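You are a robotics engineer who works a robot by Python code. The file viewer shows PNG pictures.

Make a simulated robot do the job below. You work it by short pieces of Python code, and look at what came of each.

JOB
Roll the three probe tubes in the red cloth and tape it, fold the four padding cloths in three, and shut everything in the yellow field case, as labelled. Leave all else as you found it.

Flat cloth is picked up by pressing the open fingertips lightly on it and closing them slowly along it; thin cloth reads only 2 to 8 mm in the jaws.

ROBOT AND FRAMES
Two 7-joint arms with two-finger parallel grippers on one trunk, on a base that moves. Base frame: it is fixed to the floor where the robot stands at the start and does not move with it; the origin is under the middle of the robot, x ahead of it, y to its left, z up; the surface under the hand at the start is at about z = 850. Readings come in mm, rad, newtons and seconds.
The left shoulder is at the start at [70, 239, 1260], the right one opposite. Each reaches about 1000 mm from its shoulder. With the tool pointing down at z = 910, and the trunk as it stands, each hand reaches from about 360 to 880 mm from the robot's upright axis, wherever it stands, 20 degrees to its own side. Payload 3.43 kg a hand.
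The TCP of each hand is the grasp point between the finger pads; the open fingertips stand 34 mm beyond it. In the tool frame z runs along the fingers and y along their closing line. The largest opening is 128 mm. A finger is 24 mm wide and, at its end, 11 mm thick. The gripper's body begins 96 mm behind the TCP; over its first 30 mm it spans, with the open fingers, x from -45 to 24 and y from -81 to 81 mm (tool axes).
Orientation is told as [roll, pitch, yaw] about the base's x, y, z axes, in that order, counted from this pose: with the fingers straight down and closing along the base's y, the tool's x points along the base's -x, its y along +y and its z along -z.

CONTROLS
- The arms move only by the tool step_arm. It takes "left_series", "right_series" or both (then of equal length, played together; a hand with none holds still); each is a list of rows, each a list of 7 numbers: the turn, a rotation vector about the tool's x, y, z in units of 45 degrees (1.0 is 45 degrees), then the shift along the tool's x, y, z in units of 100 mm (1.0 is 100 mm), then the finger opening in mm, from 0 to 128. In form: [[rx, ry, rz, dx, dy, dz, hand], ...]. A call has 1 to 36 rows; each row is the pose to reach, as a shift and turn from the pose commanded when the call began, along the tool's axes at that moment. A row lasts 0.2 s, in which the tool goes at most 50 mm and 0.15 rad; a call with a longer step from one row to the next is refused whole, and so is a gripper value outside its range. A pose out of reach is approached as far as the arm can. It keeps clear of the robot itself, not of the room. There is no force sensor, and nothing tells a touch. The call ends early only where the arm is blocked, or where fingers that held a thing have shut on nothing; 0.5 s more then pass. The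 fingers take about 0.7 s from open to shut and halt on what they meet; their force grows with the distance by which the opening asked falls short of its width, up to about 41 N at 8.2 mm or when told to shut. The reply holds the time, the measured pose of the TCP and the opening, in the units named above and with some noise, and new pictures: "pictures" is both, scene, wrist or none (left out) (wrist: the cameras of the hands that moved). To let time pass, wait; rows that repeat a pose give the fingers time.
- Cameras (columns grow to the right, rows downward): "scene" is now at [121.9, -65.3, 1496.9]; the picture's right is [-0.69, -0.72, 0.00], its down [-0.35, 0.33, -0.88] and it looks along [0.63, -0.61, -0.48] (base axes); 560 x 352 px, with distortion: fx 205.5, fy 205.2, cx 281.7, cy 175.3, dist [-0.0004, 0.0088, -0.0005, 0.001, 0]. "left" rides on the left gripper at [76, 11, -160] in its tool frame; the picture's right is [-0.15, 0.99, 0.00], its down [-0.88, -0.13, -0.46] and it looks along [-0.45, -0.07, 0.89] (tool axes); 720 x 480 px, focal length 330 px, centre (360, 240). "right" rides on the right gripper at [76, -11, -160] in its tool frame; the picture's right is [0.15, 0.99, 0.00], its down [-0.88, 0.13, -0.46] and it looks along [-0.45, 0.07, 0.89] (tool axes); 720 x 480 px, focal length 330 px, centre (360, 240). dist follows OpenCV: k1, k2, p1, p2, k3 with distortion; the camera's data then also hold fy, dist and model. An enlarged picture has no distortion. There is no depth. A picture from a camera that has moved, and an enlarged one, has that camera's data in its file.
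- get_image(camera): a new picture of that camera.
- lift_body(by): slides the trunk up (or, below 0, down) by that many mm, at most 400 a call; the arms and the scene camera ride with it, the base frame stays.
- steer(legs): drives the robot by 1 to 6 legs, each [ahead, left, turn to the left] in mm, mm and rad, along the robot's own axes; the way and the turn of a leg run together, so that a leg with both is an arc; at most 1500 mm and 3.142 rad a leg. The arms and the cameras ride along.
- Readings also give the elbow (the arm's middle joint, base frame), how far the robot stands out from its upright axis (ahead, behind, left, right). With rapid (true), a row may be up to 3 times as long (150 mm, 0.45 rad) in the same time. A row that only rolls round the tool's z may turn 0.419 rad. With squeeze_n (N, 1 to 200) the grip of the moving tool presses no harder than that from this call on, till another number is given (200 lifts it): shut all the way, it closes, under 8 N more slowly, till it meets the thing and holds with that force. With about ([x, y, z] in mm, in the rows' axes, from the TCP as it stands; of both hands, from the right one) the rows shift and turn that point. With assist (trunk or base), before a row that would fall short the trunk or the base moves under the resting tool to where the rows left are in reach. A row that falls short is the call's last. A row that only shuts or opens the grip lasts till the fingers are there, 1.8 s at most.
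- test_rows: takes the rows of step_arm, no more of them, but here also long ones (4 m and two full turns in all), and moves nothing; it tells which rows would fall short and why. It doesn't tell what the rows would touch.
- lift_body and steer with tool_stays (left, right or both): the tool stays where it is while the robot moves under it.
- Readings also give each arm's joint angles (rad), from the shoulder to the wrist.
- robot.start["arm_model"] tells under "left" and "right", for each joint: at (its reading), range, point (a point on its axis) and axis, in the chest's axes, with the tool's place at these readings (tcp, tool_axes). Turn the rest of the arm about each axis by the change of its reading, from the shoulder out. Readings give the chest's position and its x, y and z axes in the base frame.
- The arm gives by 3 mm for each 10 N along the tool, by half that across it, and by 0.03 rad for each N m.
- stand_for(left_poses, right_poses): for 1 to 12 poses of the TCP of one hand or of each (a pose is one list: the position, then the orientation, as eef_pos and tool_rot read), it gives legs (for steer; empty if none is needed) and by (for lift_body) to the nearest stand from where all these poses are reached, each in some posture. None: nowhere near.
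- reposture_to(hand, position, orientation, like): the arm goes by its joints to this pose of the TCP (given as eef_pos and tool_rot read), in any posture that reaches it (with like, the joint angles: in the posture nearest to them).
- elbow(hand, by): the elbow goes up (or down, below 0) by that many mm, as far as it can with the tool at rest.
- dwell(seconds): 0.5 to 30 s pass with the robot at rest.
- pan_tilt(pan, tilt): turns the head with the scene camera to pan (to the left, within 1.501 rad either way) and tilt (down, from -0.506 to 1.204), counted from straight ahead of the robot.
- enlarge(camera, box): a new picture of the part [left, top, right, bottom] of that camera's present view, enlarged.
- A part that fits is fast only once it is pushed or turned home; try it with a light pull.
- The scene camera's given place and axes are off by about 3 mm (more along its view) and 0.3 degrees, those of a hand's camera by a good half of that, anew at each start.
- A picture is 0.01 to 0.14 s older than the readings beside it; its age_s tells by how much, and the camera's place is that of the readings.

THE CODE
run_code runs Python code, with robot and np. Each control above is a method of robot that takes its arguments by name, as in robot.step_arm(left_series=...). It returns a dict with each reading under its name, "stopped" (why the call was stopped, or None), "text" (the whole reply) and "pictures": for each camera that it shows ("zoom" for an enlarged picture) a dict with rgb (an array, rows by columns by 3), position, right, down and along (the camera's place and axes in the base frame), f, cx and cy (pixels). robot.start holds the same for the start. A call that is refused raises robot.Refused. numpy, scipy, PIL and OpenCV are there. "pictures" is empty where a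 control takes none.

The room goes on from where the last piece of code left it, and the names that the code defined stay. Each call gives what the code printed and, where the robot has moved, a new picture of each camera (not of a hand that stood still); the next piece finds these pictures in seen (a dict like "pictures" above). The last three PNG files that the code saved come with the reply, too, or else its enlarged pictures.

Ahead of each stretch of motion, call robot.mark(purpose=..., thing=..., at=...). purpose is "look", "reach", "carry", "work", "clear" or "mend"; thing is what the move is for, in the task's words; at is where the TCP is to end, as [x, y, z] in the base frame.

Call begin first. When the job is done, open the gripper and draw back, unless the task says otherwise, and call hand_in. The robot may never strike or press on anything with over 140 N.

Request:
begin()

```text
The code runs in /workdir/runs/start0.
t: 0.0
left_eef_pos: [511.8, -104.3, 1348.2]
left_tool_rot: [0.002, 0.002, 0.0]
left_gripper_width: 128.0
left_joint angles: [2.149, 0.016, -1.466, 1.337, -1.025, 1.792, -1.728]
left_elbow: [428.0, 214.0, 1497.0]
right_eef_pos: [481.7, -571.8, 1343.2]
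right_tool_rot: [0.002, 0.002, 0.0]
right_gripper_width: 128.0
right_joint angles: [1.955, -0.005, 1.154, 1.47, 1.197, 1.997, 1.513]
right_elbow: [462.0, -267.0, 1432.0]
trunk travel left (down, up): [-740.0, 200.0]
robot x, y, heading: [-0.6, 0.0, -0.003]
stands out: [560.0, 300.0, 300.0, 650.0]
chest position: [5.4, -1.8, 1259.3]
chest axes: [[1.0, 0.0001, -0.0043], [-0.0001, 1.0, 0.0014], [0.0043, -0.0014, 1.0]]
head pan, tilt: [-0.768, 0.499]
at 0 s; pictures: scene, right, left
```

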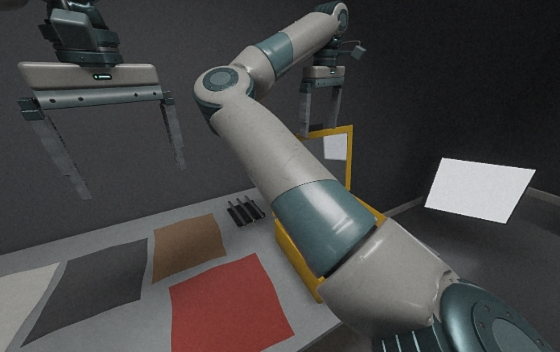

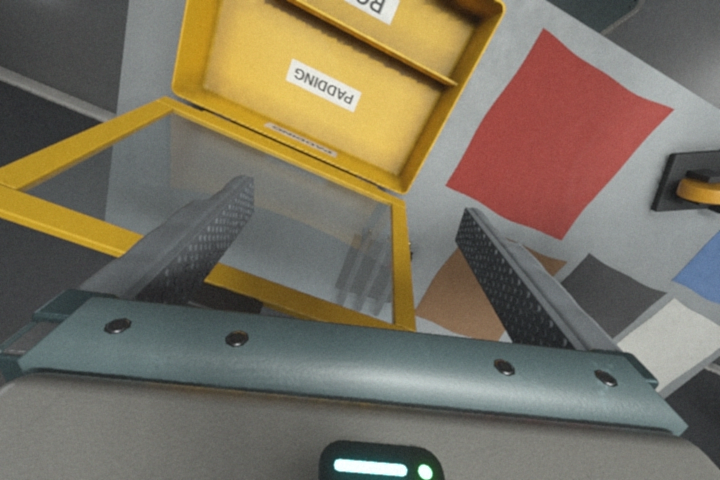

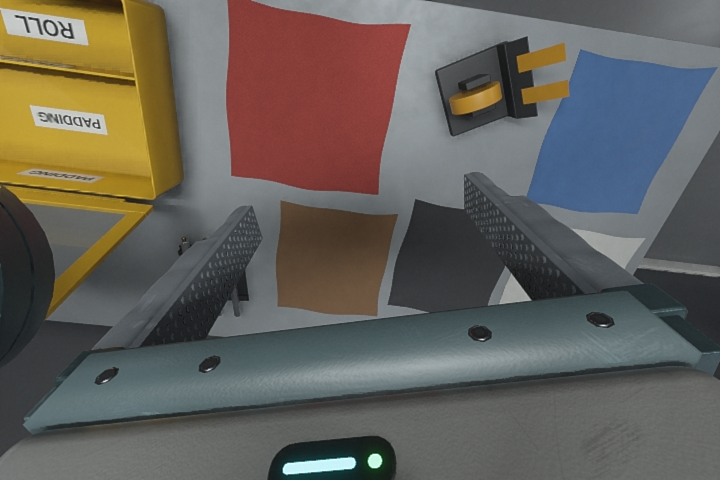

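```python
import numpy as np, json
s=robot.start
for k,v in s.items():
    if k=='pictures':
        for c,p in v.items():
            print(c,{kk:(vv if kk!='rgb' else vv.shape) for kk,vv in p.items()})
    else: print(k,v)
print([m for m in dir(robot) if not m.startswith('_')])
```

```text
stopped None
text t: 0.0
left_eef_pos: [511.8, -104.3, 1348.2]
left_tool_rot: [0.002, 0.002, 0.0]
left_gripper_width: 128.0
left_joint angles: [2.149, 0.016, -1.466, 1.337, -1.025, 1.792, -1.728]
left_elbow: [428.0, 214.0, 1497.0]
right_eef_pos: [481.7, -571.8, 1343.2]
right_tool_rot: [0.002, 0.002, 0.0]
right_gripper_width: 128.0
right_joint angles: [1.955, -0.005, 1.154, 1.47, 1.197, 1.997, 1.513]
right_elbow: [462.0, -267.0, 1432.0]
trunk travel left (down, up): [-740.0, 200.0]
robot x, y, heading: [-0.6, 0.0, -0.003]
stands out: [560.0, 300.0, 300.0, 650.0]
chest position: [5.4, -1.8, 1259.3]
chest axes: [[1.0, 0.0001, -0.0043], [-0.0001, 1.0, 0.0014], [0.0043, -0.0014, 1.0]]
head pan, tilt: [-0.768, 0.499]
t 0.0
left_eef_pos [511.8, -104.3, 1348.2]
left_tool_rot [0.002, 0.002, 0.0]
left_gripper_width 128.0
left_joint angles [2.149, 0.016, -1.466, 1.337, -1.025, 1.792, -1.728]
left_elbow [428.0, 214.0, 1497.0]
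right_eef_pos [481.7, -571.8, 1343.2]
right_tool_rot [0.002, 0.002, 0.0]
right_gripper_width 128.0
right_joint angles [1.955, -0.005, 1.154, 1.47, 1.197, 1.997, 1.513]
right_elbow [462.0, -267.0, 1432.0]
trunk travel left (down, up) [-740.0, 200.0]
robot x, y, heading [-0.6, 0.0, -0.003]
stands out [560.0, 300.0, 300.0, 650.0]
chest position [5.4, -1.8, 1259.3]
chest axes [[1.0, 0.0001, -0.0043], [-0.0001, 1.0, 0.0014], [0.0043, -0.0014, 1.0]]
head pan, tilt [-0.768, 0.499]
scene {'position': array([ 121.9,  -65.3, 1496.9]), 'right': array([-0.6942, -0.7198,  0.002 ]), 'down': array([-0.3485,  0.3337, -0.8759]), 'along': array([ 0.6298, -0.6087, -0.4825]), 'f': 205.5, 'cx': 281.7, 'cy': 175.3, 'fy': 205.2, 'dist': array([-0.0004,  0.0088, -0.0005,  0.001 ,  0.    ]), 'model': 'radial', 'age_s': 0.116, 'rgb': (352, 560, 3)}
right {'position': array([ 405.4, -582.3, 1503.1]), 'right': array([-0.1461,  0.9893,  0.0013]), 'down': array([0.8809, 0.1296, 0.4553]), 'along': array([ 0.4503,  0.0677, -0.8904]), 'f': 329.9, 'cx': 360.0, 'cy': 240.0, 'age_s': 0.105, 'rgb': (480, 720, 3)}
left {'position': array([ 436.2,  -93.6, 1507.9]), 'right': array([0.1464, 0.9892, 0.0018]), 'down': array([ 0.8812, -0.1312,  0.4541]), 'along': array([ 0.4495, -0.0648, -0.8909]), 'f': 329.9, 'cx': 360.0, 'cy': 240.0, 'age_s': 0.113, 'rgb': (480, 720, 3)}
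arm_model {'left': {'at': [2.1478, 0.01606, -1.4666, 1.33762, -1.02468, 1.79245, -1.72718], 'range': [[-1.15192, 2.96706], [-0.40143, 2.56563], [-2.56563, 2.56563], [0.03491, 2.51327], [-2.86234, 2.86234], [-2.00713, 2.00713], [-3.00197, 3.00197]], 'point': [[64.6, 165.1, 0.4], [64.6, 241.2, 0.3], [172.0, 243.4, 70.9], [421.1, 216.0, 238.7], [464.2, 120.2, 279.2], [498.6, -100.3, 329.9], [499.0, -100.4, 274.9]], 'axis': [[0.0, -1.0, 0.0014], [-0.5492, 0.0012, 0.8357], [-0.8356, -0.0167, -0.5491], [0.5476, -0.1052, -0.8301], [-0.1505, 0.9635, -0.2213], [0.9878, 0.1557, 0.0063], [-0.0064, 0.0006, 1.0]], 'slides': [False, False, False, False, False, False, False], 'tcp': [500.2, -100.5, 93.9], 'tool_axes': [[-1.0, 0.0001, -0.0064], [0.0001, 1.0, -0.0006], [0.0064, -0.0006, -1.0]]}, 'right': {'at': [1.95442, -0.00506, 1.15349, 1.46992, 1.19799, 1.99718, 1.51407], 'range': [[-1.15192, 2.96706], [-0.40143, 2.56563], [-2.56563, 2.56563], [0.03491, 2.51327], [-2.86234, 2.86234], [-2.00713, 2.00713], [-3.00197, 3.00197]], 'point': [[64.6, -161.5, 0.9], [64.6, -237.6, 1.0], [183.5, -236.9, 49.6], [456.3, -265.1, 175.4], [480.9, -359.7, 231.1], [468.3, -567.6, 325.9], [468.7, -567.7, 270.9]], 'axis': [[0.0, -1.0, 0.0014], [0.3783, -0.0013, -0.9257], [0.9257, 0.0056, 0.3783], [0.3478, -0.4064, -0.8449], [-0.0549, -0.9084, 0.4144], [0.9983, -0.057, 0.0073], [0.0072, -0.0013, -1.0]], 'slides': [False, False, False, False, False, False, False], 'tcp': [470.0, -568.0, 89.9], 'tool_axes': [[-1.0, 0.0003, -0.0072], [0.0003, 1.0, -0.0013], [0.0072, -0.0013, -1.0]]}}
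['Refused', 'start']
at 0 s; pictures: none, as the robot has not moved
```

```python
from PIL import Image
import cv2
def save(p,name):
    Image.fromarray(p['rgb']).save(name)
def zoom(cam,box,name=None):
    r=robot.enlarge(camera=cam,box=box)
    p=r['pictures']['zoom']
    if name: save(p,name)
    return p
z1=zoom('left',[400,10,640,170],'z1.png')
z2=zoom('right',[160,0,520,240],'z2.png')
z3=zoom('left',[140,170,380,330],'z3.png')
print({k:v for k,v in z1.items() if k!='rgb'}, z1['rgb'].shape)
```

```text
{'position': array([ 436.2,  -93.6, 1507.9]), 'right': array([0.1464, 0.9892, 0.0018]), 'down': array([ 0.8812, -0.1312,  0.4541]), 'along': array([ 0.4495, -0.0648, -0.8909]), 'f': 989.7, 'cx': -120.0, 'cy': 690.0, 'age_s': 0.113} (480, 720, 3)
at 0 s; pictures: z1.png, z2.png, z3.png
```

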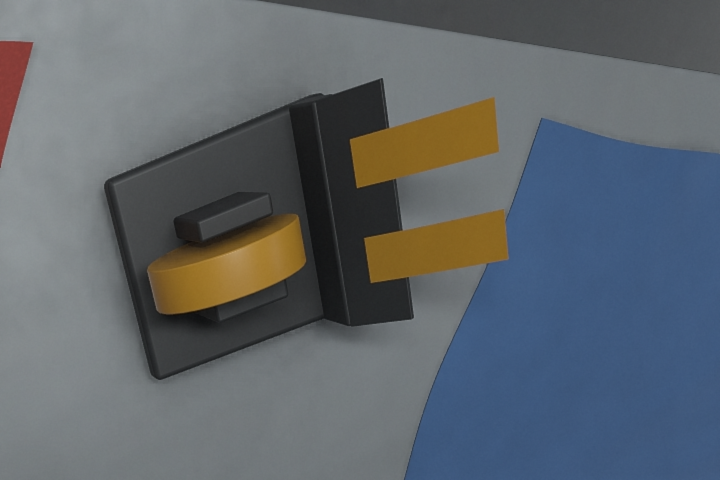

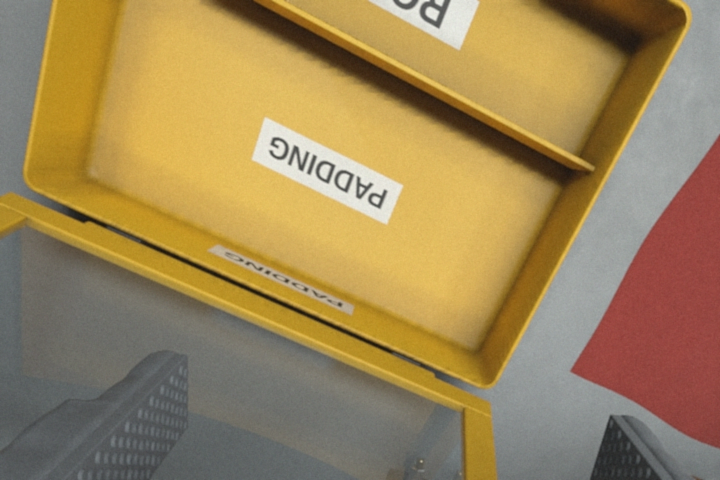

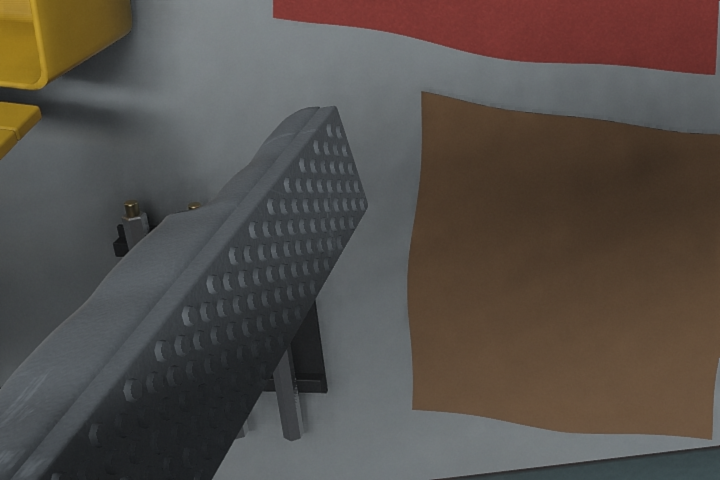

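```python
z1=zoom('scene',[290,110,390,200],'z1.png')
z2=zoom('scene',[200,170,300,240],'z2.png')
z3=zoom('scene',[410,140,550,240],'z3.png')
```

```text
at 0 s; pictures: z1.png, z2.png, z3.png
```

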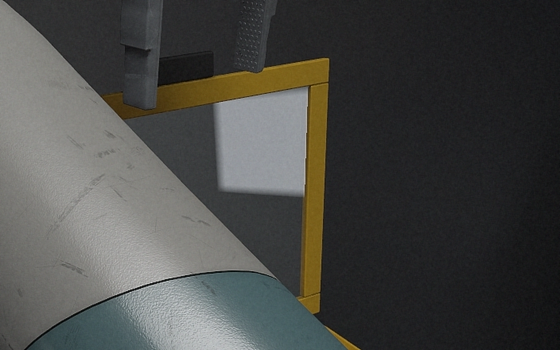

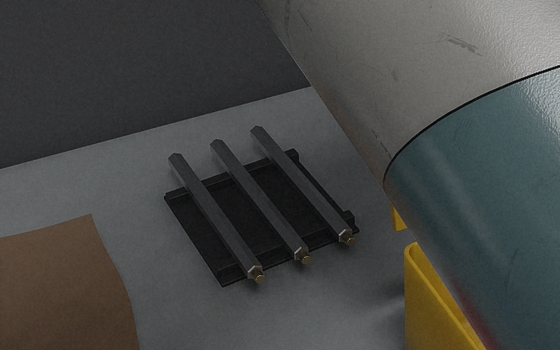

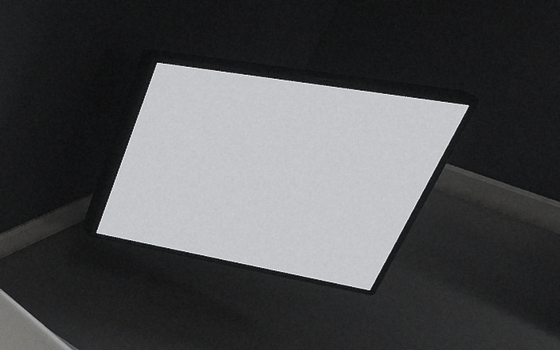

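```python
P0=dict(s['pictures'])
robot.mark(purpose="look",thing="the table with cloths, tubes and case",at=[511.8,-104.3,1348.2])
r=robot.pan_tilt(pan=-0.1,tilt=0.95)
print(r['text'])
sc1=r['pictures']['scene']
print({k:v for k,v in sc1.items() if k!='rgb'})
```

```text
t: 1.4
left_eef_pos: [511.9, -104.3, 1348.3]
left_tool_rot: [0.003, 0.004, 0.0]
left_gripper_width: 128.0
left_joint angles: [2.149, 0.014, -1.466, 1.335, -1.025, 1.794, -1.728]
left_elbow: [428.0, 213.0, 1496.0]
right_eef_pos: [481.7, -571.8, 1342.8]
right_tool_rot: [0.004, 0.002, 0.0]
right_gripper_width: 128.0
right_joint angles: [1.953, -0.005, 1.154, 1.47, 1.197, 1.998, 1.515]
right_elbow: [463.0, -267.0, 1432.0]
trunk travel left (down, up): [-740.0, 200.0]
robot x, y, heading: [-0.6, 0.0, -0.003]
stands out: [560.0, 300.0, 300.0, 650.0]
chest position: [5.4, -1.7, 1259.3]
chest axes: [[1.0, 0.0001, -0.0043], [-0.0001, 1.0, 0.0014], [0.0043, -0.0014, 1.0]]
head pan, tilt: [-0.099, 0.949]
{'position': array([ 128.6,   -9.2, 1459.5]), 'right': array([-0.0988, -0.9951, -0.001 ]), 'down': array([-0.8115,  0.0812, -0.5787]), 'along': array([ 0.5759, -0.0564, -0.8156]), 'f': 205.5, 'cx': 281.7, 'cy': 175.3, 'fy': 205.2, 'dist': array([-0.0004,  0.0088, -0.0005,  0.001 ,  0.    ]), 'model': 'radial', 'age_s': 0.106}
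at 1 s; pictures: scene
```

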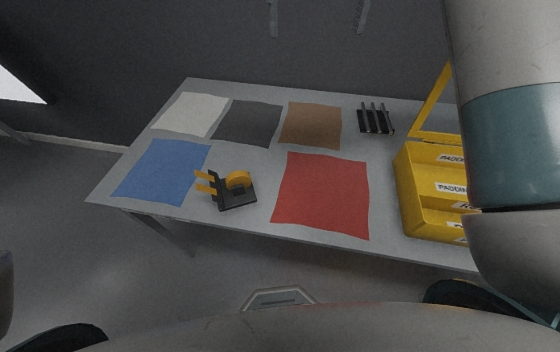

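```python
from scipy.spatial.transform import Rotation as Rot
def ray(p,u,v):
    f=p['f']; fy=p.get('fy',f)
    x=(u-p['cx'])/f; y=(v-p['cy'])/fy
    if 'dist' in p and p['dist'] is not None:
        K=np.array([[f,0,p['cx']],[0,fy,p['cy']],[0,0,1.]])
        x,y=cv2.undistortPoints(np.array([[[u,v]]],float),K,np.array(p['dist'],float))[0,0]
    d=x*np.array(p['right'])+y*np.array(p['down'])+np.array(p['along'])
    return np.array(p['position'],float),d/np.linalg.norm(d)
def hit(p,u,v,z=850):
    o,d=ray(p,u,v); t=(z-o[2])/d[2]; return o+t*d
def proj(p,X):
    X=np.atleast_2d(np.array(X,float)); D=X-np.array(p['position'])
    zz=D@np.array(p['along']); x=D@np.array(p['right'])/zz; y=D@np.array(p['down'])/zz
    f=p['f']; fy=p.get('fy',f)
    if 'dist' in p and p['dist'] is not None:
        k1,k2,p1,p2,k3=p['dist']; r2=x*x+y*y; c=1+k1*r2+k2*r2**2+k3*r2**3
        x,y=x*c+2*p1*x*y+p2*(r2+2*x*x), y*c+p1*(r2+2*y*y)+2*p2*x*y
    return np.stack([f*x+p['cx'],fy*y+p['cy']],1)
def tri(*obs):
    A=np.zeros((3,3)); b=np.zeros(3); R=[]
    for p,u,v in obs:
        o,d=ray(p,u,v); M=np.eye(3)-np.outer(d,d); A+=M; b+=M@o; R.append((o,M))
    X=np.linalg.solve(A,b)
    return X,[round(float(np.linalg.norm(M@(X-o))),1) for o,M in R]
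def topview(p,x0,x1,y0,y1,z=850,sc=1.0,grid=50,name=None):
    # picture: up = +x, left = +y
    H=int((x1-x0)*sc); W=int((y1-y0)*sc)
    rr,cc=np.mgrid[0:H,0:W]
    X=np.stack([x1-rr/sc,y1-cc/sc,np.full(rr.shape,z)],-1).reshape(-1,3)
    uv=proj(p,X).astype(np.float32)
    im=cv2.remap(p['rgb'],uv[:,0].reshape(H,W),uv[:,1].reshape(H,W),cv2.INTER_CUBIC)
    im=np.ascontiguousarray(im)
    if grid:
        ov=im.copy()
        for x in range(int(np.ceil(x0/grid))*grid,int(x1)+1,grid):
            r_=int((x1-x)*sc); cv2.line(ov,(0,r_),(W,r_),(0,255,255),1); cv2.putText(im,str(x),(2,r_-2),0,0.38,(255,255,255),1); cv2.putText(ov,str(x),(2,r_-2),0,0.38,(255,255,255),1)
        for y in range(int(np.ceil(y0/grid))*grid,int(y1)+1,grid):
            c_=int((y1-y)*sc); cv2.line(ov,(c_,0),(c_,H),(0,255,255),1); cv2.putText(im,str(y),(c_+2,12),0,0.38,(255,255,255),1); cv2.putText(ov,str(y),(c_+2,12),0,0.38,(255,255,255),1)
        im=cv2.addWeighted(im,0.8,ov,0.2,0)
    if name: Image.fromarray(im).save(name)
    return im
zA=zoom('scene',[80,70,290,230],'z1.png')
zB=zoom('scene',[260,60,480,260],'z2.png')
topview(sc1,250,1050,-800,700,sc=1,grid=100,name='t1.png');
```

```text
at 1 s; pictures: z1.png, z2.png, t1.png
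```

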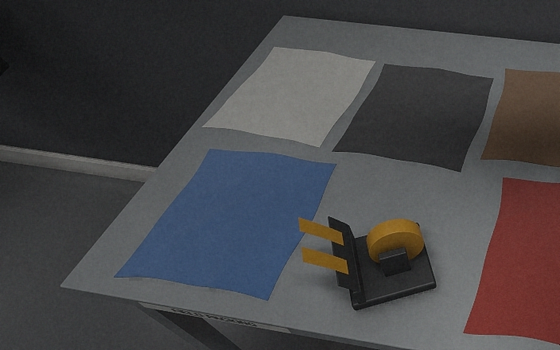

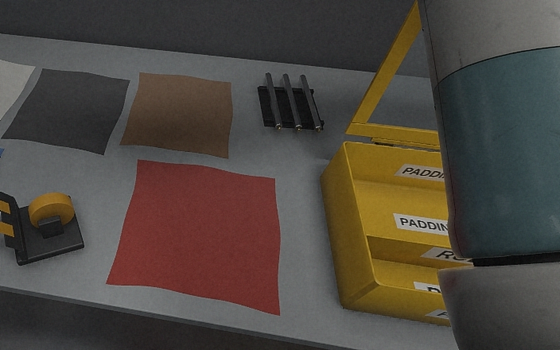

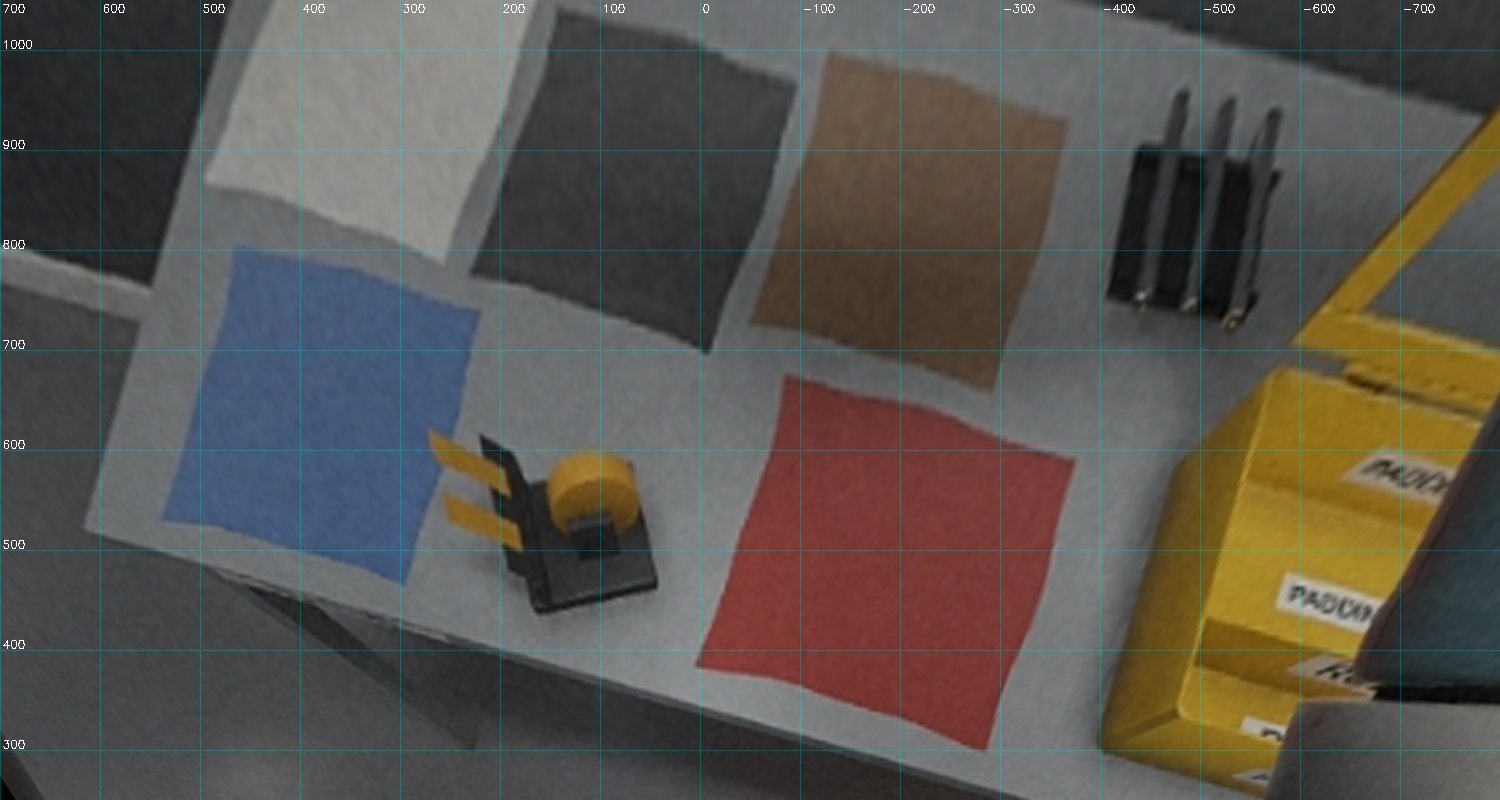

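```python
z1=zoom('scene',[115,190,205,245],'z1.png')
z2=zoom('scene',[390,130,490,255],'z2.png')
z3=zoom('left',[0,0,240,240],'z3.png')
```

```text
at 1 s; pictures: z1.png, z2.png, z3.png
```

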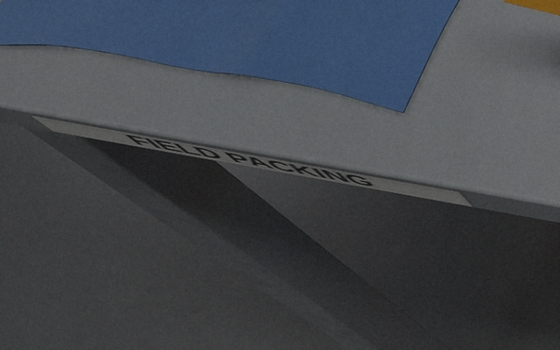

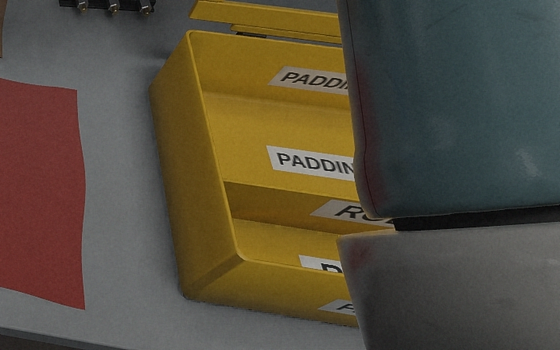

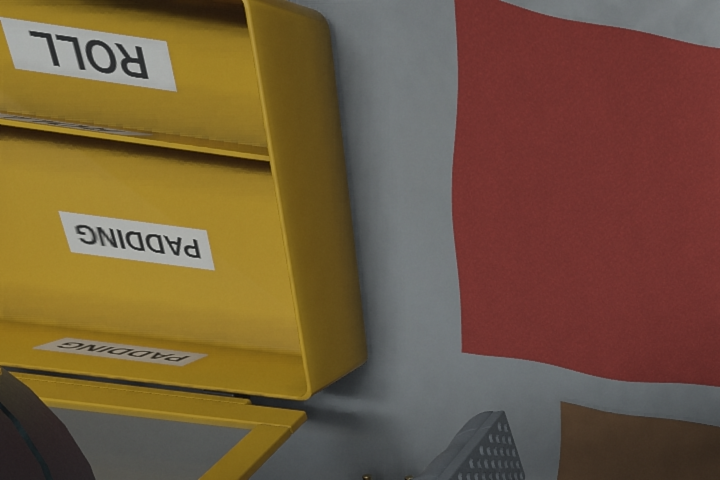

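```python
L0=robot.get_image(camera='left')['pictures']['left']; R0=robot.get_image(camera='right')['pictures']['right']
def zoom_at(cam,pbase,X,half=30,name=None):
    u,v=proj(pbase,X)[0]
    H,W=pbase['rgb'].shape[:2]
    hw=half*W/H
    l=min(max(u-hw,0),W-2*hw); t=min(max(v-half,0),H-2*half)
    return zoom(cam,[float(l),float(t),float(l+2*hw),float(t+2*half)],name)
def redmask(im):
    im=im.astype(float); return (im[...,0]>1.5*im[...,1])&(im[...,0]>1.5*im[...,2])&(im[...,0]>50)&(im[...,1]<1.5*im[...,2])
def corner_px(p,mask,dirw,z=850):
    m=cv2.morphologyEx(mask.astype(np.uint8),cv2.MORPH_OPEN,np.ones((2,2),np.uint8))
    vv,uu=np.nonzero(m)
    o=np.array(p['position']); d=((uu-p['cx'])/p['f'])[:,None]*p['right']+((vv-p['cy'])/p.get('fy',p['f']))[:,None]*p['down']+p['along']
    X=o+d*((z-o[2])/d[:,2])[:,None]
    i=np.argmax(X[:,:2]@np.array(dirw)); return uu[i]+0.5,vv[i]+0.5
th=-0.275
ea=np.array([np.cos(th),np.sin(th)]); el=np.array([-np.sin(th),np.cos(th)])
for X,dd in [((590,-375,850),ea-el),((675,-85,850),ea+el),((385,5,850),-ea+el),((300,-285,850),-ea-el)]:
    obs=[]
    for cam,pb in [('left',L0),('right',R0),('scene',sc1)]:
        u,v=proj(pb,X)[0]
        if v<3: continue
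        p=zoom_at(cam,pb,X,half=30 if cam!='scene' else 25)
        u,v=corner_px(p,redmask(p['rgb']),dd)
        obs.append((p,u,v)); print(cam,np.round(hit(p,u,v),1))
    print(tri(*obs))
```

```text
left [ 584.7 -379.3  850. ]
right [ 587.4 -378.   850. ]
scene [ 586.6 -377.2  850. ]
(array([ 586.03422983, -378.1402365 ,  850.564542  ]), [1.8, 1.1, 1.2])
left [669.2 -87.9 850. ]
right [672.3 -87.7 850. ]
scene [672.1 -87.3 850. ]
(array([670.98976203, -87.72103107, 850.26847525]), [1.8, 1.2, 0.8])
left [378.6   2.9 850. ]
right [382.7   4.7 850. ]
scene [382.9   4.2 850. ]
(array([381.08398511,   3.15077959, 852.53955864]), [2.4, 1.7, 1.2])
right [ 296.8 -287.   850. ]
scene [ 296.7 -285.9  850. ]
(array([ 296.81376684, -286.43653331,  849.05116532]), [0.2, 0.2])
at 1 s; pictures: 025_zoom.png, 026_zoom.png, 027_zoom.png
```

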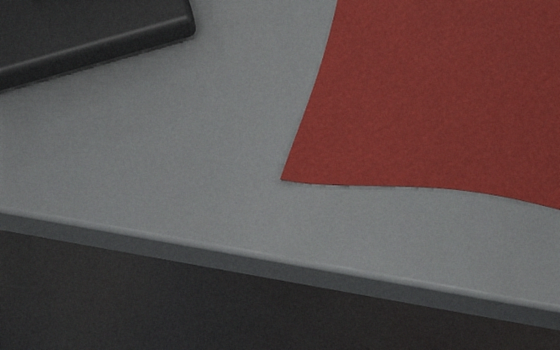

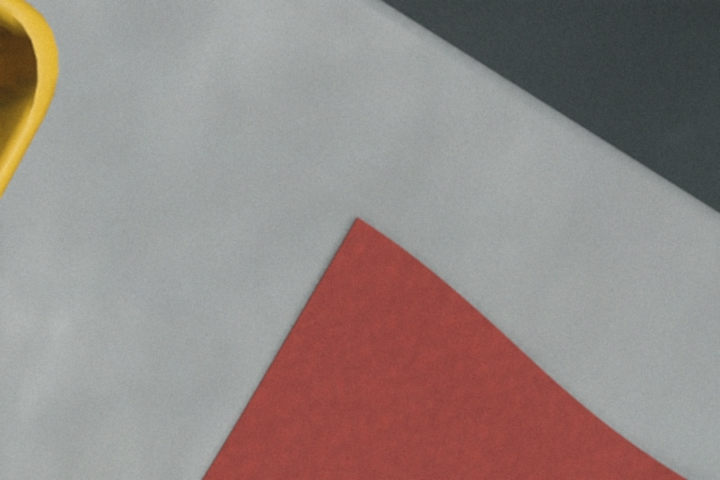

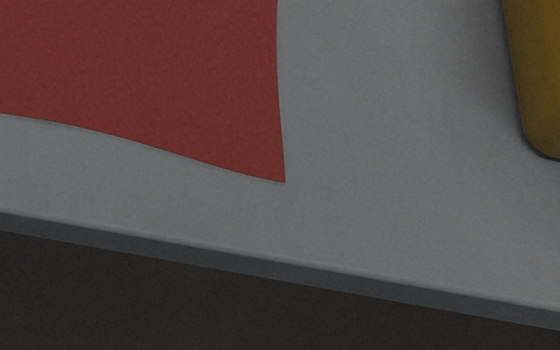

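```python
pa=hit(sc1,85,201.5); 
zt=zoom('scene',[70,180,150,230]); 
za=zoom_at('scene',sc1,(520,610,850),half=25,name='z1.png')
zb=zoom_at('scene',sc1,(230,-400,850),half=25,name='z2.png')
print(np.round(hit(sc1,188,77),0))
def tiles(cam,pb,box,n):
    l,t,r_,b=box; H,W=pb['rgb'].shape[:2]
    w=W/n; h=H/n; out=[]
    nx=int(np.ceil((r_-l)/(w*0.94))); ny=int(np.ceil((b-t)/(h*0.94)))
    for i in range(nx):
        for j in range(ny):
            x0=min(l+i*w*0.94,W-w); y0=min(t+j*h*0.94,H-h)
            out.append(zoom(cam,[float(x0),float(y0),float(x0+w),float(y0+h)]))
    return out
TH=-0.275
def T2B(a,l,z=None):
    c,s_=np.cos(TH),np.sin(TH)
    if z is None: return np.array([c*a-s_*l,s_*a+c*l])
    return np.array([c*a-s_*l,s_*a+c*l,z],float)
def B2T(X):
    c,s_=np.cos(TH),np.sin(TH); X=np.array(X,float); Y=X.copy()
    Y[...,0]=c*X[...,0]+s_*X[...,1]; Y[...,1]=-s_*X[...,0]+c*X[...,1]; return Y
def tmap(ps,a0,a1,l0,l1,z=850,sc=1.0,grid=50,name=None,gain=1.0):
    if isinstance(ps,dict): ps=[ps]
    H=int((a1-a0)*sc); W=int((l1-l0)*sc)
    rr,cc=np.mgrid[0:H,0:W]
    A=a1-rr/sc; L=l1-cc/sc; c,s_=np.cos(TH),np.sin(TH)
    X=np.stack([c*A-s_*L,s_*A+c*L,np.full(rr.shape,z)],-1).reshape(-1,3)
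    im=np.zeros((H,W,3),np.uint8)
    for p in ps:
        uv=(proj(p,X)-0.5).astype(np.float32); h,w=p['rgb'].shape[:2]
        ok=((uv[:,0]>=0)&(uv[:,0]<=w-1)&(uv[:,1]>=0)&(uv[:,1]<=h-1)&((X-p['position'])@p['along']>0)).reshape(H,W)
        t=cv2.remap(p['rgb'],uv[:,0].reshape(H,W),uv[:,1].reshape(H,W),cv2.INTER_LINEAR)
        im[ok]=t[ok]
    raw=im.copy()
    im=np.clip(im.astype(float)*gain,0,255).astype(np.uint8)
    if grid:
        ov=im.copy()
        for x in range(int(np.ceil(a0/grid))*grid,int(a1)+1,grid):
            r_=int((a1-x)*sc); cv2.line(ov,(0,r_),(W,r_),(0,255,255),1)
            for q in (im,ov): cv2.putText(q,str(x),(2,r_-2),0,0.4,(255,255,255),1)
        for y in range(int(np.ceil(l0/grid))*grid,int(l1)+1,grid):
            c_=int((l1-y)*sc); cv2.line(ov,(c_,0),(c_,H),(0,255,255),1)
            for q in (im,ov): cv2.putText(q,str(y),(c_+2,12),0,0.4,(255,255,255),1)
        im=cv2.addWeighted(im,0.8,ov,0.2,0)
    if name: Image.fromarray(im).save(name)
    return raw
ts=tiles('scene',sc1,[70,50,490,280],4)
print(len(ts))
tmap(ts,280,1100,-750,800,sc=1,grid=100,name='t1.png',gain=1.4);
```

```text
[1271.  397.  850.]
12
at 1 s; pictures: z1.png, z2.png, t1.png
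```

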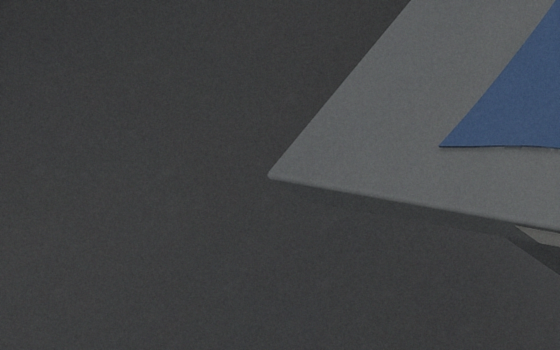

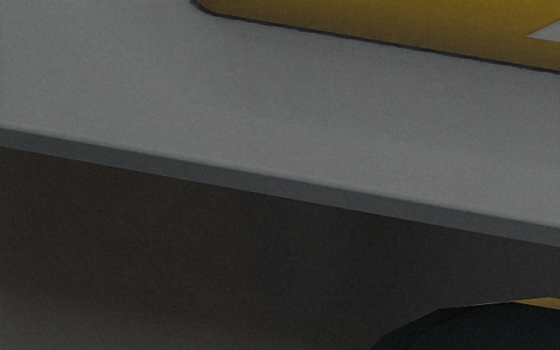

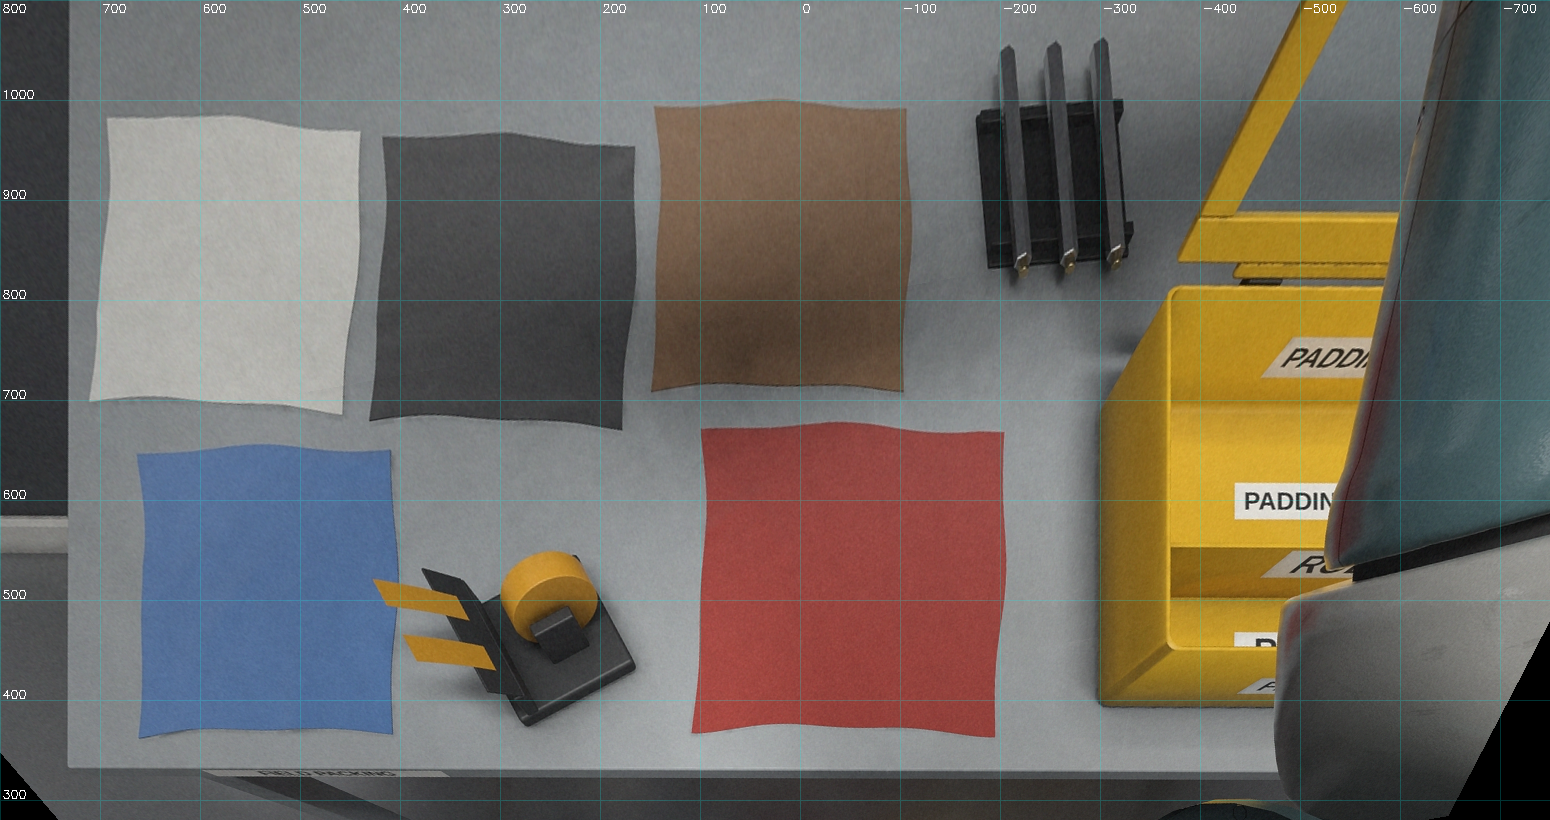

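```python
TH=-0.278
tr=tiles('right',R0,[0,0,720,380],3)
tmap(tr,280,1150,-900,100,sc=1,grid=100,name='t1.png',gain=1.0);
tl=tiles('left',L0,[0,0,720,340],3)
tmap(tl,280,1150,-700,800,sc=1,grid=100,name='t2.png',gain=1.2);
```

```text
at 1 s; pictures: t1.png, t2.png
```

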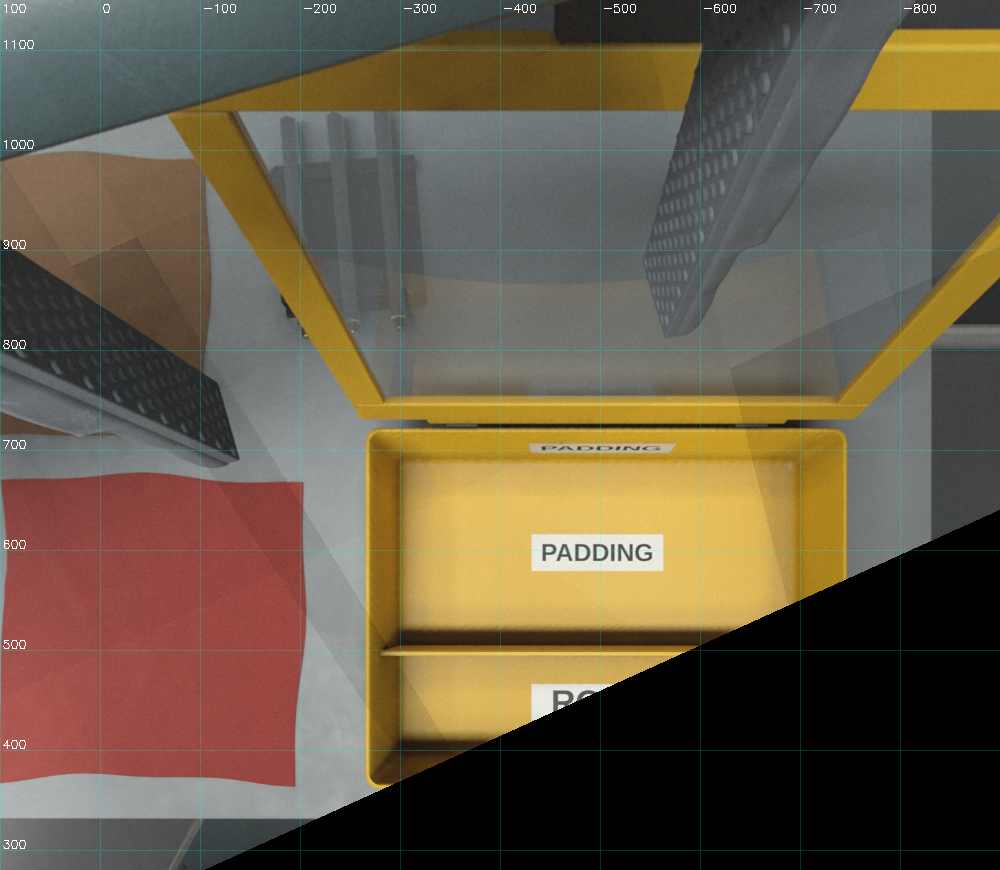

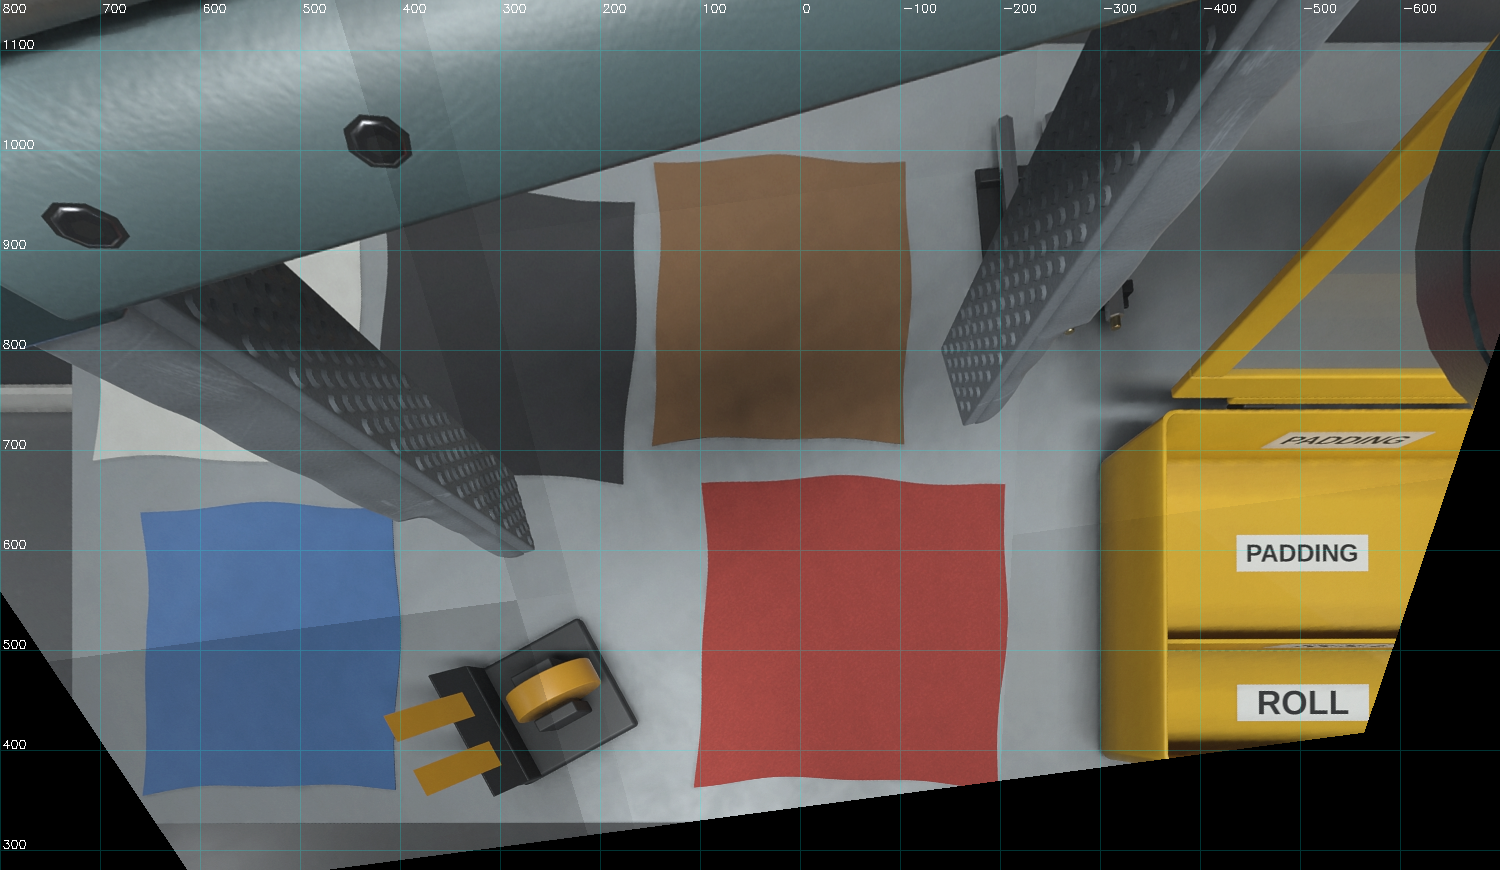

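```python
import time
def trim(*obs):
    A=np.zeros((3,3)); b=np.zeros(3); R=[]
    for p,a,l in obs:
        o=B2T(p['position']); d=np.array([a,l,850.])-o; d/=np.linalg.norm(d); M=np.eye(3)-np.outer(d,d); A+=M; b+=M@o; R.append((o,M))
    X=np.linalg.solve(A,b); return np.round(X,1),[round(float(np.linalg.norm(M@(X-o))),1) for o,M in R]
zs=zoom_at('scene',sc1,T2B(910,-250,870),half=27)
zr=zoom_at('right',R0,T2B(910,-250,870),half=65)
zl=zoom_at('left',L0,T2B(910,-250,870),half=65)
tmap(zs,780,1090,-360,-140,sc=2.5,grid=50,name='a.png',gain=2.0)
tmap(zr,780,1090,-360,-140,sc=2.5,grid=50,name='b.png',gain=1.5)
tmap(zl,780,1090,-360,-140,sc=2.5,grid=50,name='c.png',gain=1.8)
Image.fromarray(np.hstack([np.array(Image.open(n)) for n in ('a.png','b.png','c.png')])).save('t1.png')
zs2=zoom_at('scene',sc1,T2B(440,270,900),half=27)
zl2=zoom_at('left',L0,T2B(440,280,900),half=60)
tmap(zs2,340,570,150,450,sc=2.7,grid=50,name='a.png',gain=2.0)
tmap(zl2,340,570,150,450,sc=2.7,grid=50,name='b.png',gain=1.8)
Image.fromarray(np.hstack([np.array(Image.open(n)) for n in ('a.png','b.png')])).save('t2.png')
zz=zoom_at('left',L0,T2B(670,-50,850),half=40,name='z3.png')
print(B2T(sc1['position']),B2T(R0['position']),B2T(L0['position']))
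```

```text
[ 126.18734428   26.44530474 1459.5       ] [ 549.98086084 -448.79816478 1502.8       ] [ 445.38677163   29.5638911  1508.        ]
at 1 s; pictures: b.png, t2.png, z3.png
```

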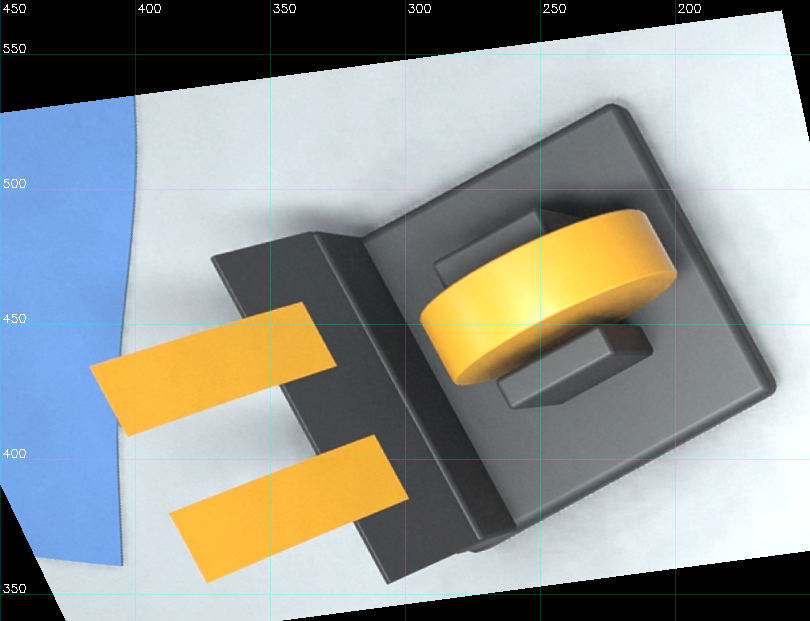

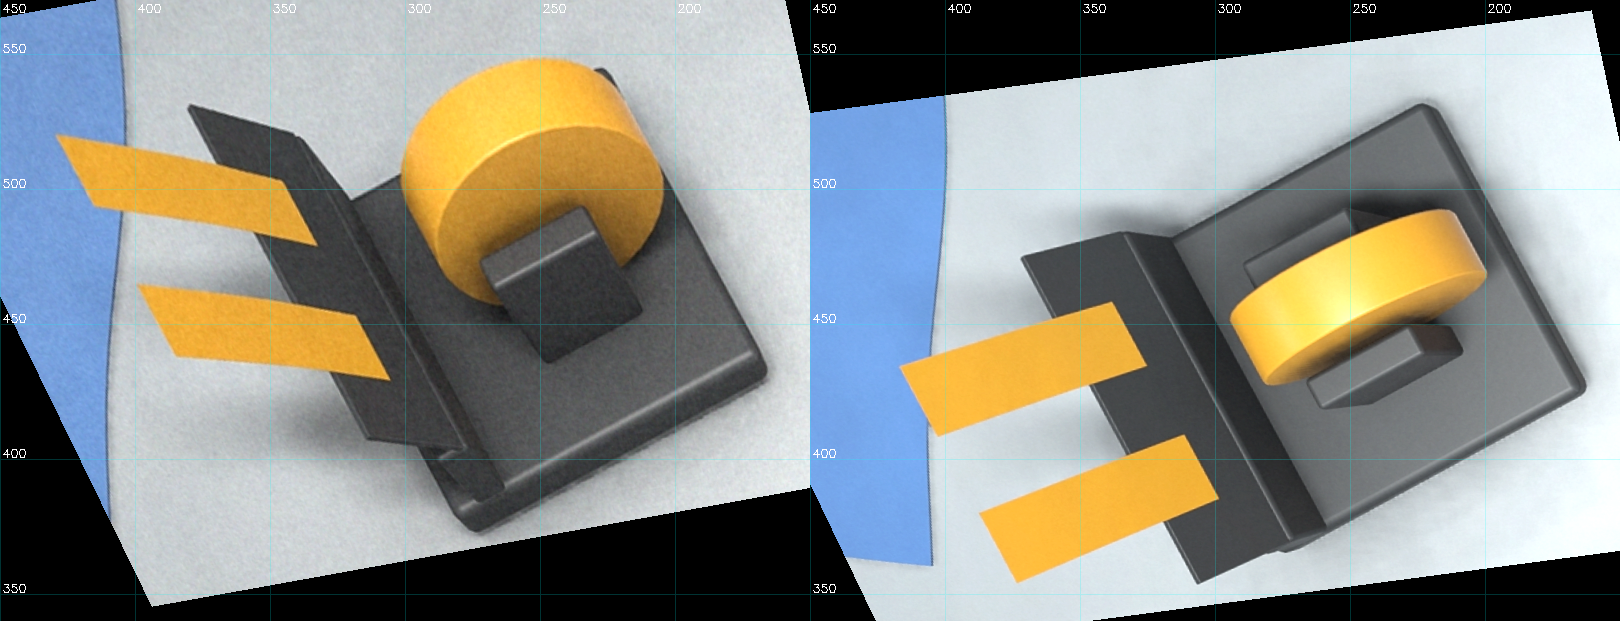

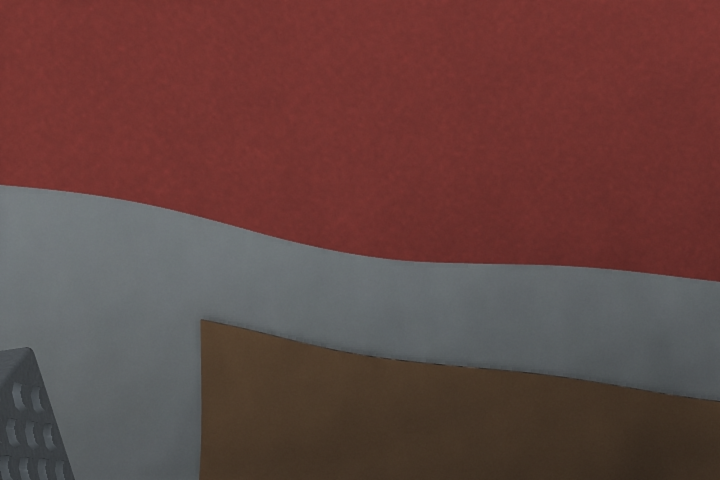

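View /workdir/runs/start0/t1.png

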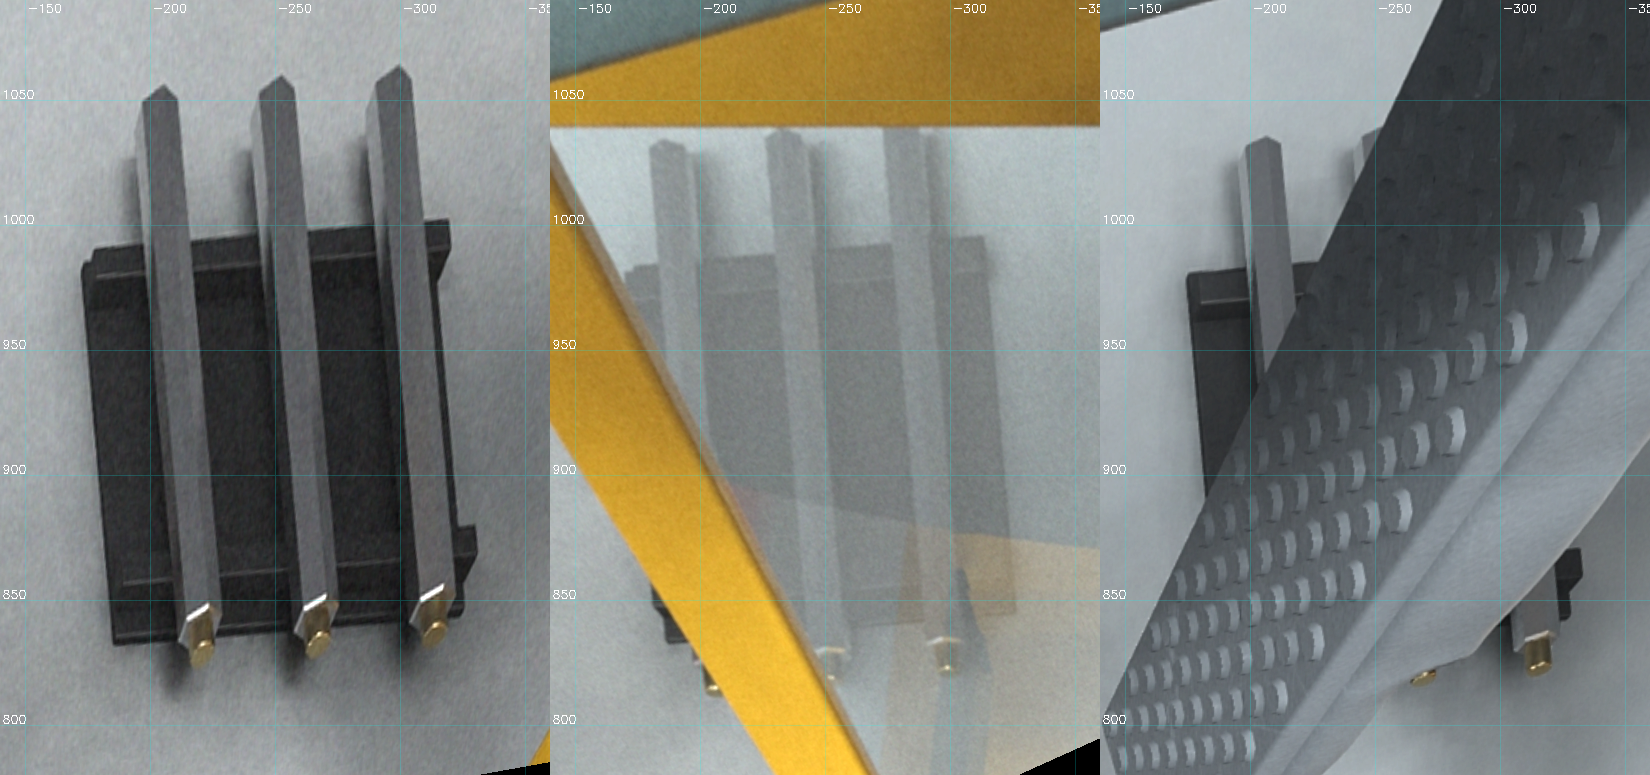

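```python
print('tip1',trim((sc1,828,-220.4),(R0,814,-205.2)))
print('tip2',trim((sc1,831.6,-267.2),(R0,820,-253),(L0,818.8,-269.2)))
print('tip3',trim((sc1,836,-313.6),(R0,823.2,-299.2),(L0,822.8,-314.8)))
print('far1 top',trim((sc1,1056,-205.6),(R0,1034.4,-186.4),(L0,1036,-206.8)))
print('far2 top',trim((sc1,1060,-252.4),(R0,1039,-233)))
def pt(px,py): return 570-py/2.7,450-px/2.7
for n,a,b in [('far strip end far',(56,134),(90,366)),('far strip end near',(93,206),(128,436)),('far root far',(284,181),(303,302)),('far root near',(318,246),(337,366)),
              ('near end far',(137,284),(170,514)),('near end near',(176,356),(207,583)),('near root far',(357,316),(374,435)),('near root near',(391,380),(409,498)),
              ('plate top far',(189,106),(212,258)),('plate top near',(368,439),(388,583)),('roll block',(583,207),(604,327))]:
    print(n,trim((sc1,*pt(*a)),(L0,*pt(*b))))
# lid
sc0=P0['scene']
print('lid corner', B2T(tri((sc0,290+329/5.6,110+58/5.6+13.75),(R0,-10,182))[0]))
print('case rim', trim((R0,721,-267),(L0,741,-363),(sc1,813,-365)))
```

```text
tip1 (array([ 806.1, -212.5,  869.2]), [0.2, 0.2])
tip2 (array([ 810. , -259.3,  869. ]), [1.2, 2.0, 2.3])
tip3 (array([ 813.5, -303.9,  869.3]), [1.0, 1.5, 1.9])
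far1 top (array([1014.1, -196.7,  876.4]), [1.6, 0.7, 1.7])
far2 top (array([1020.6, -241. ,  875.3]), [0.5, 0.5])
far strip end far (array([436.5, 342.2, 979.3]), [1.4, 1.4])
far strip end near (array([415.6, 331.3, 979.1]), [1.6, 1.6])
far root far (array([456.6, 304.3, 924.6]), [1.4, 1.4])
far root near (array([435.6, 293.3, 924.5]), [1.4, 1.4])
near end far (array([392.4, 318.1, 979.9]), [1.5, 1.5])
near end near (array([371.8, 307.3, 979.2]), [1.3, 1.3])
near root far (array([412.9, 280.9, 924.4]), [1.2, 1.2])
near root near (array([392.2, 269.7, 924.3]), [1.4, 1.4])
plate top far (array([470.4, 325.9, 940.5]), [1.3, 1.3])
plate top near (array([366.2, 270.3, 938.9]), [1.3, 1.3])
roll block (array([448.3, 206.4, 924.3]), [2.2, 2.2])
lid corner [ 763.97523588 -702.1032342  1222.81892018]
case rim (array([ 692.5, -297.2,  957.8]), [0.3, 1.3, 1.2])
at 1 s; pictures: none, as the robot has not moved
```

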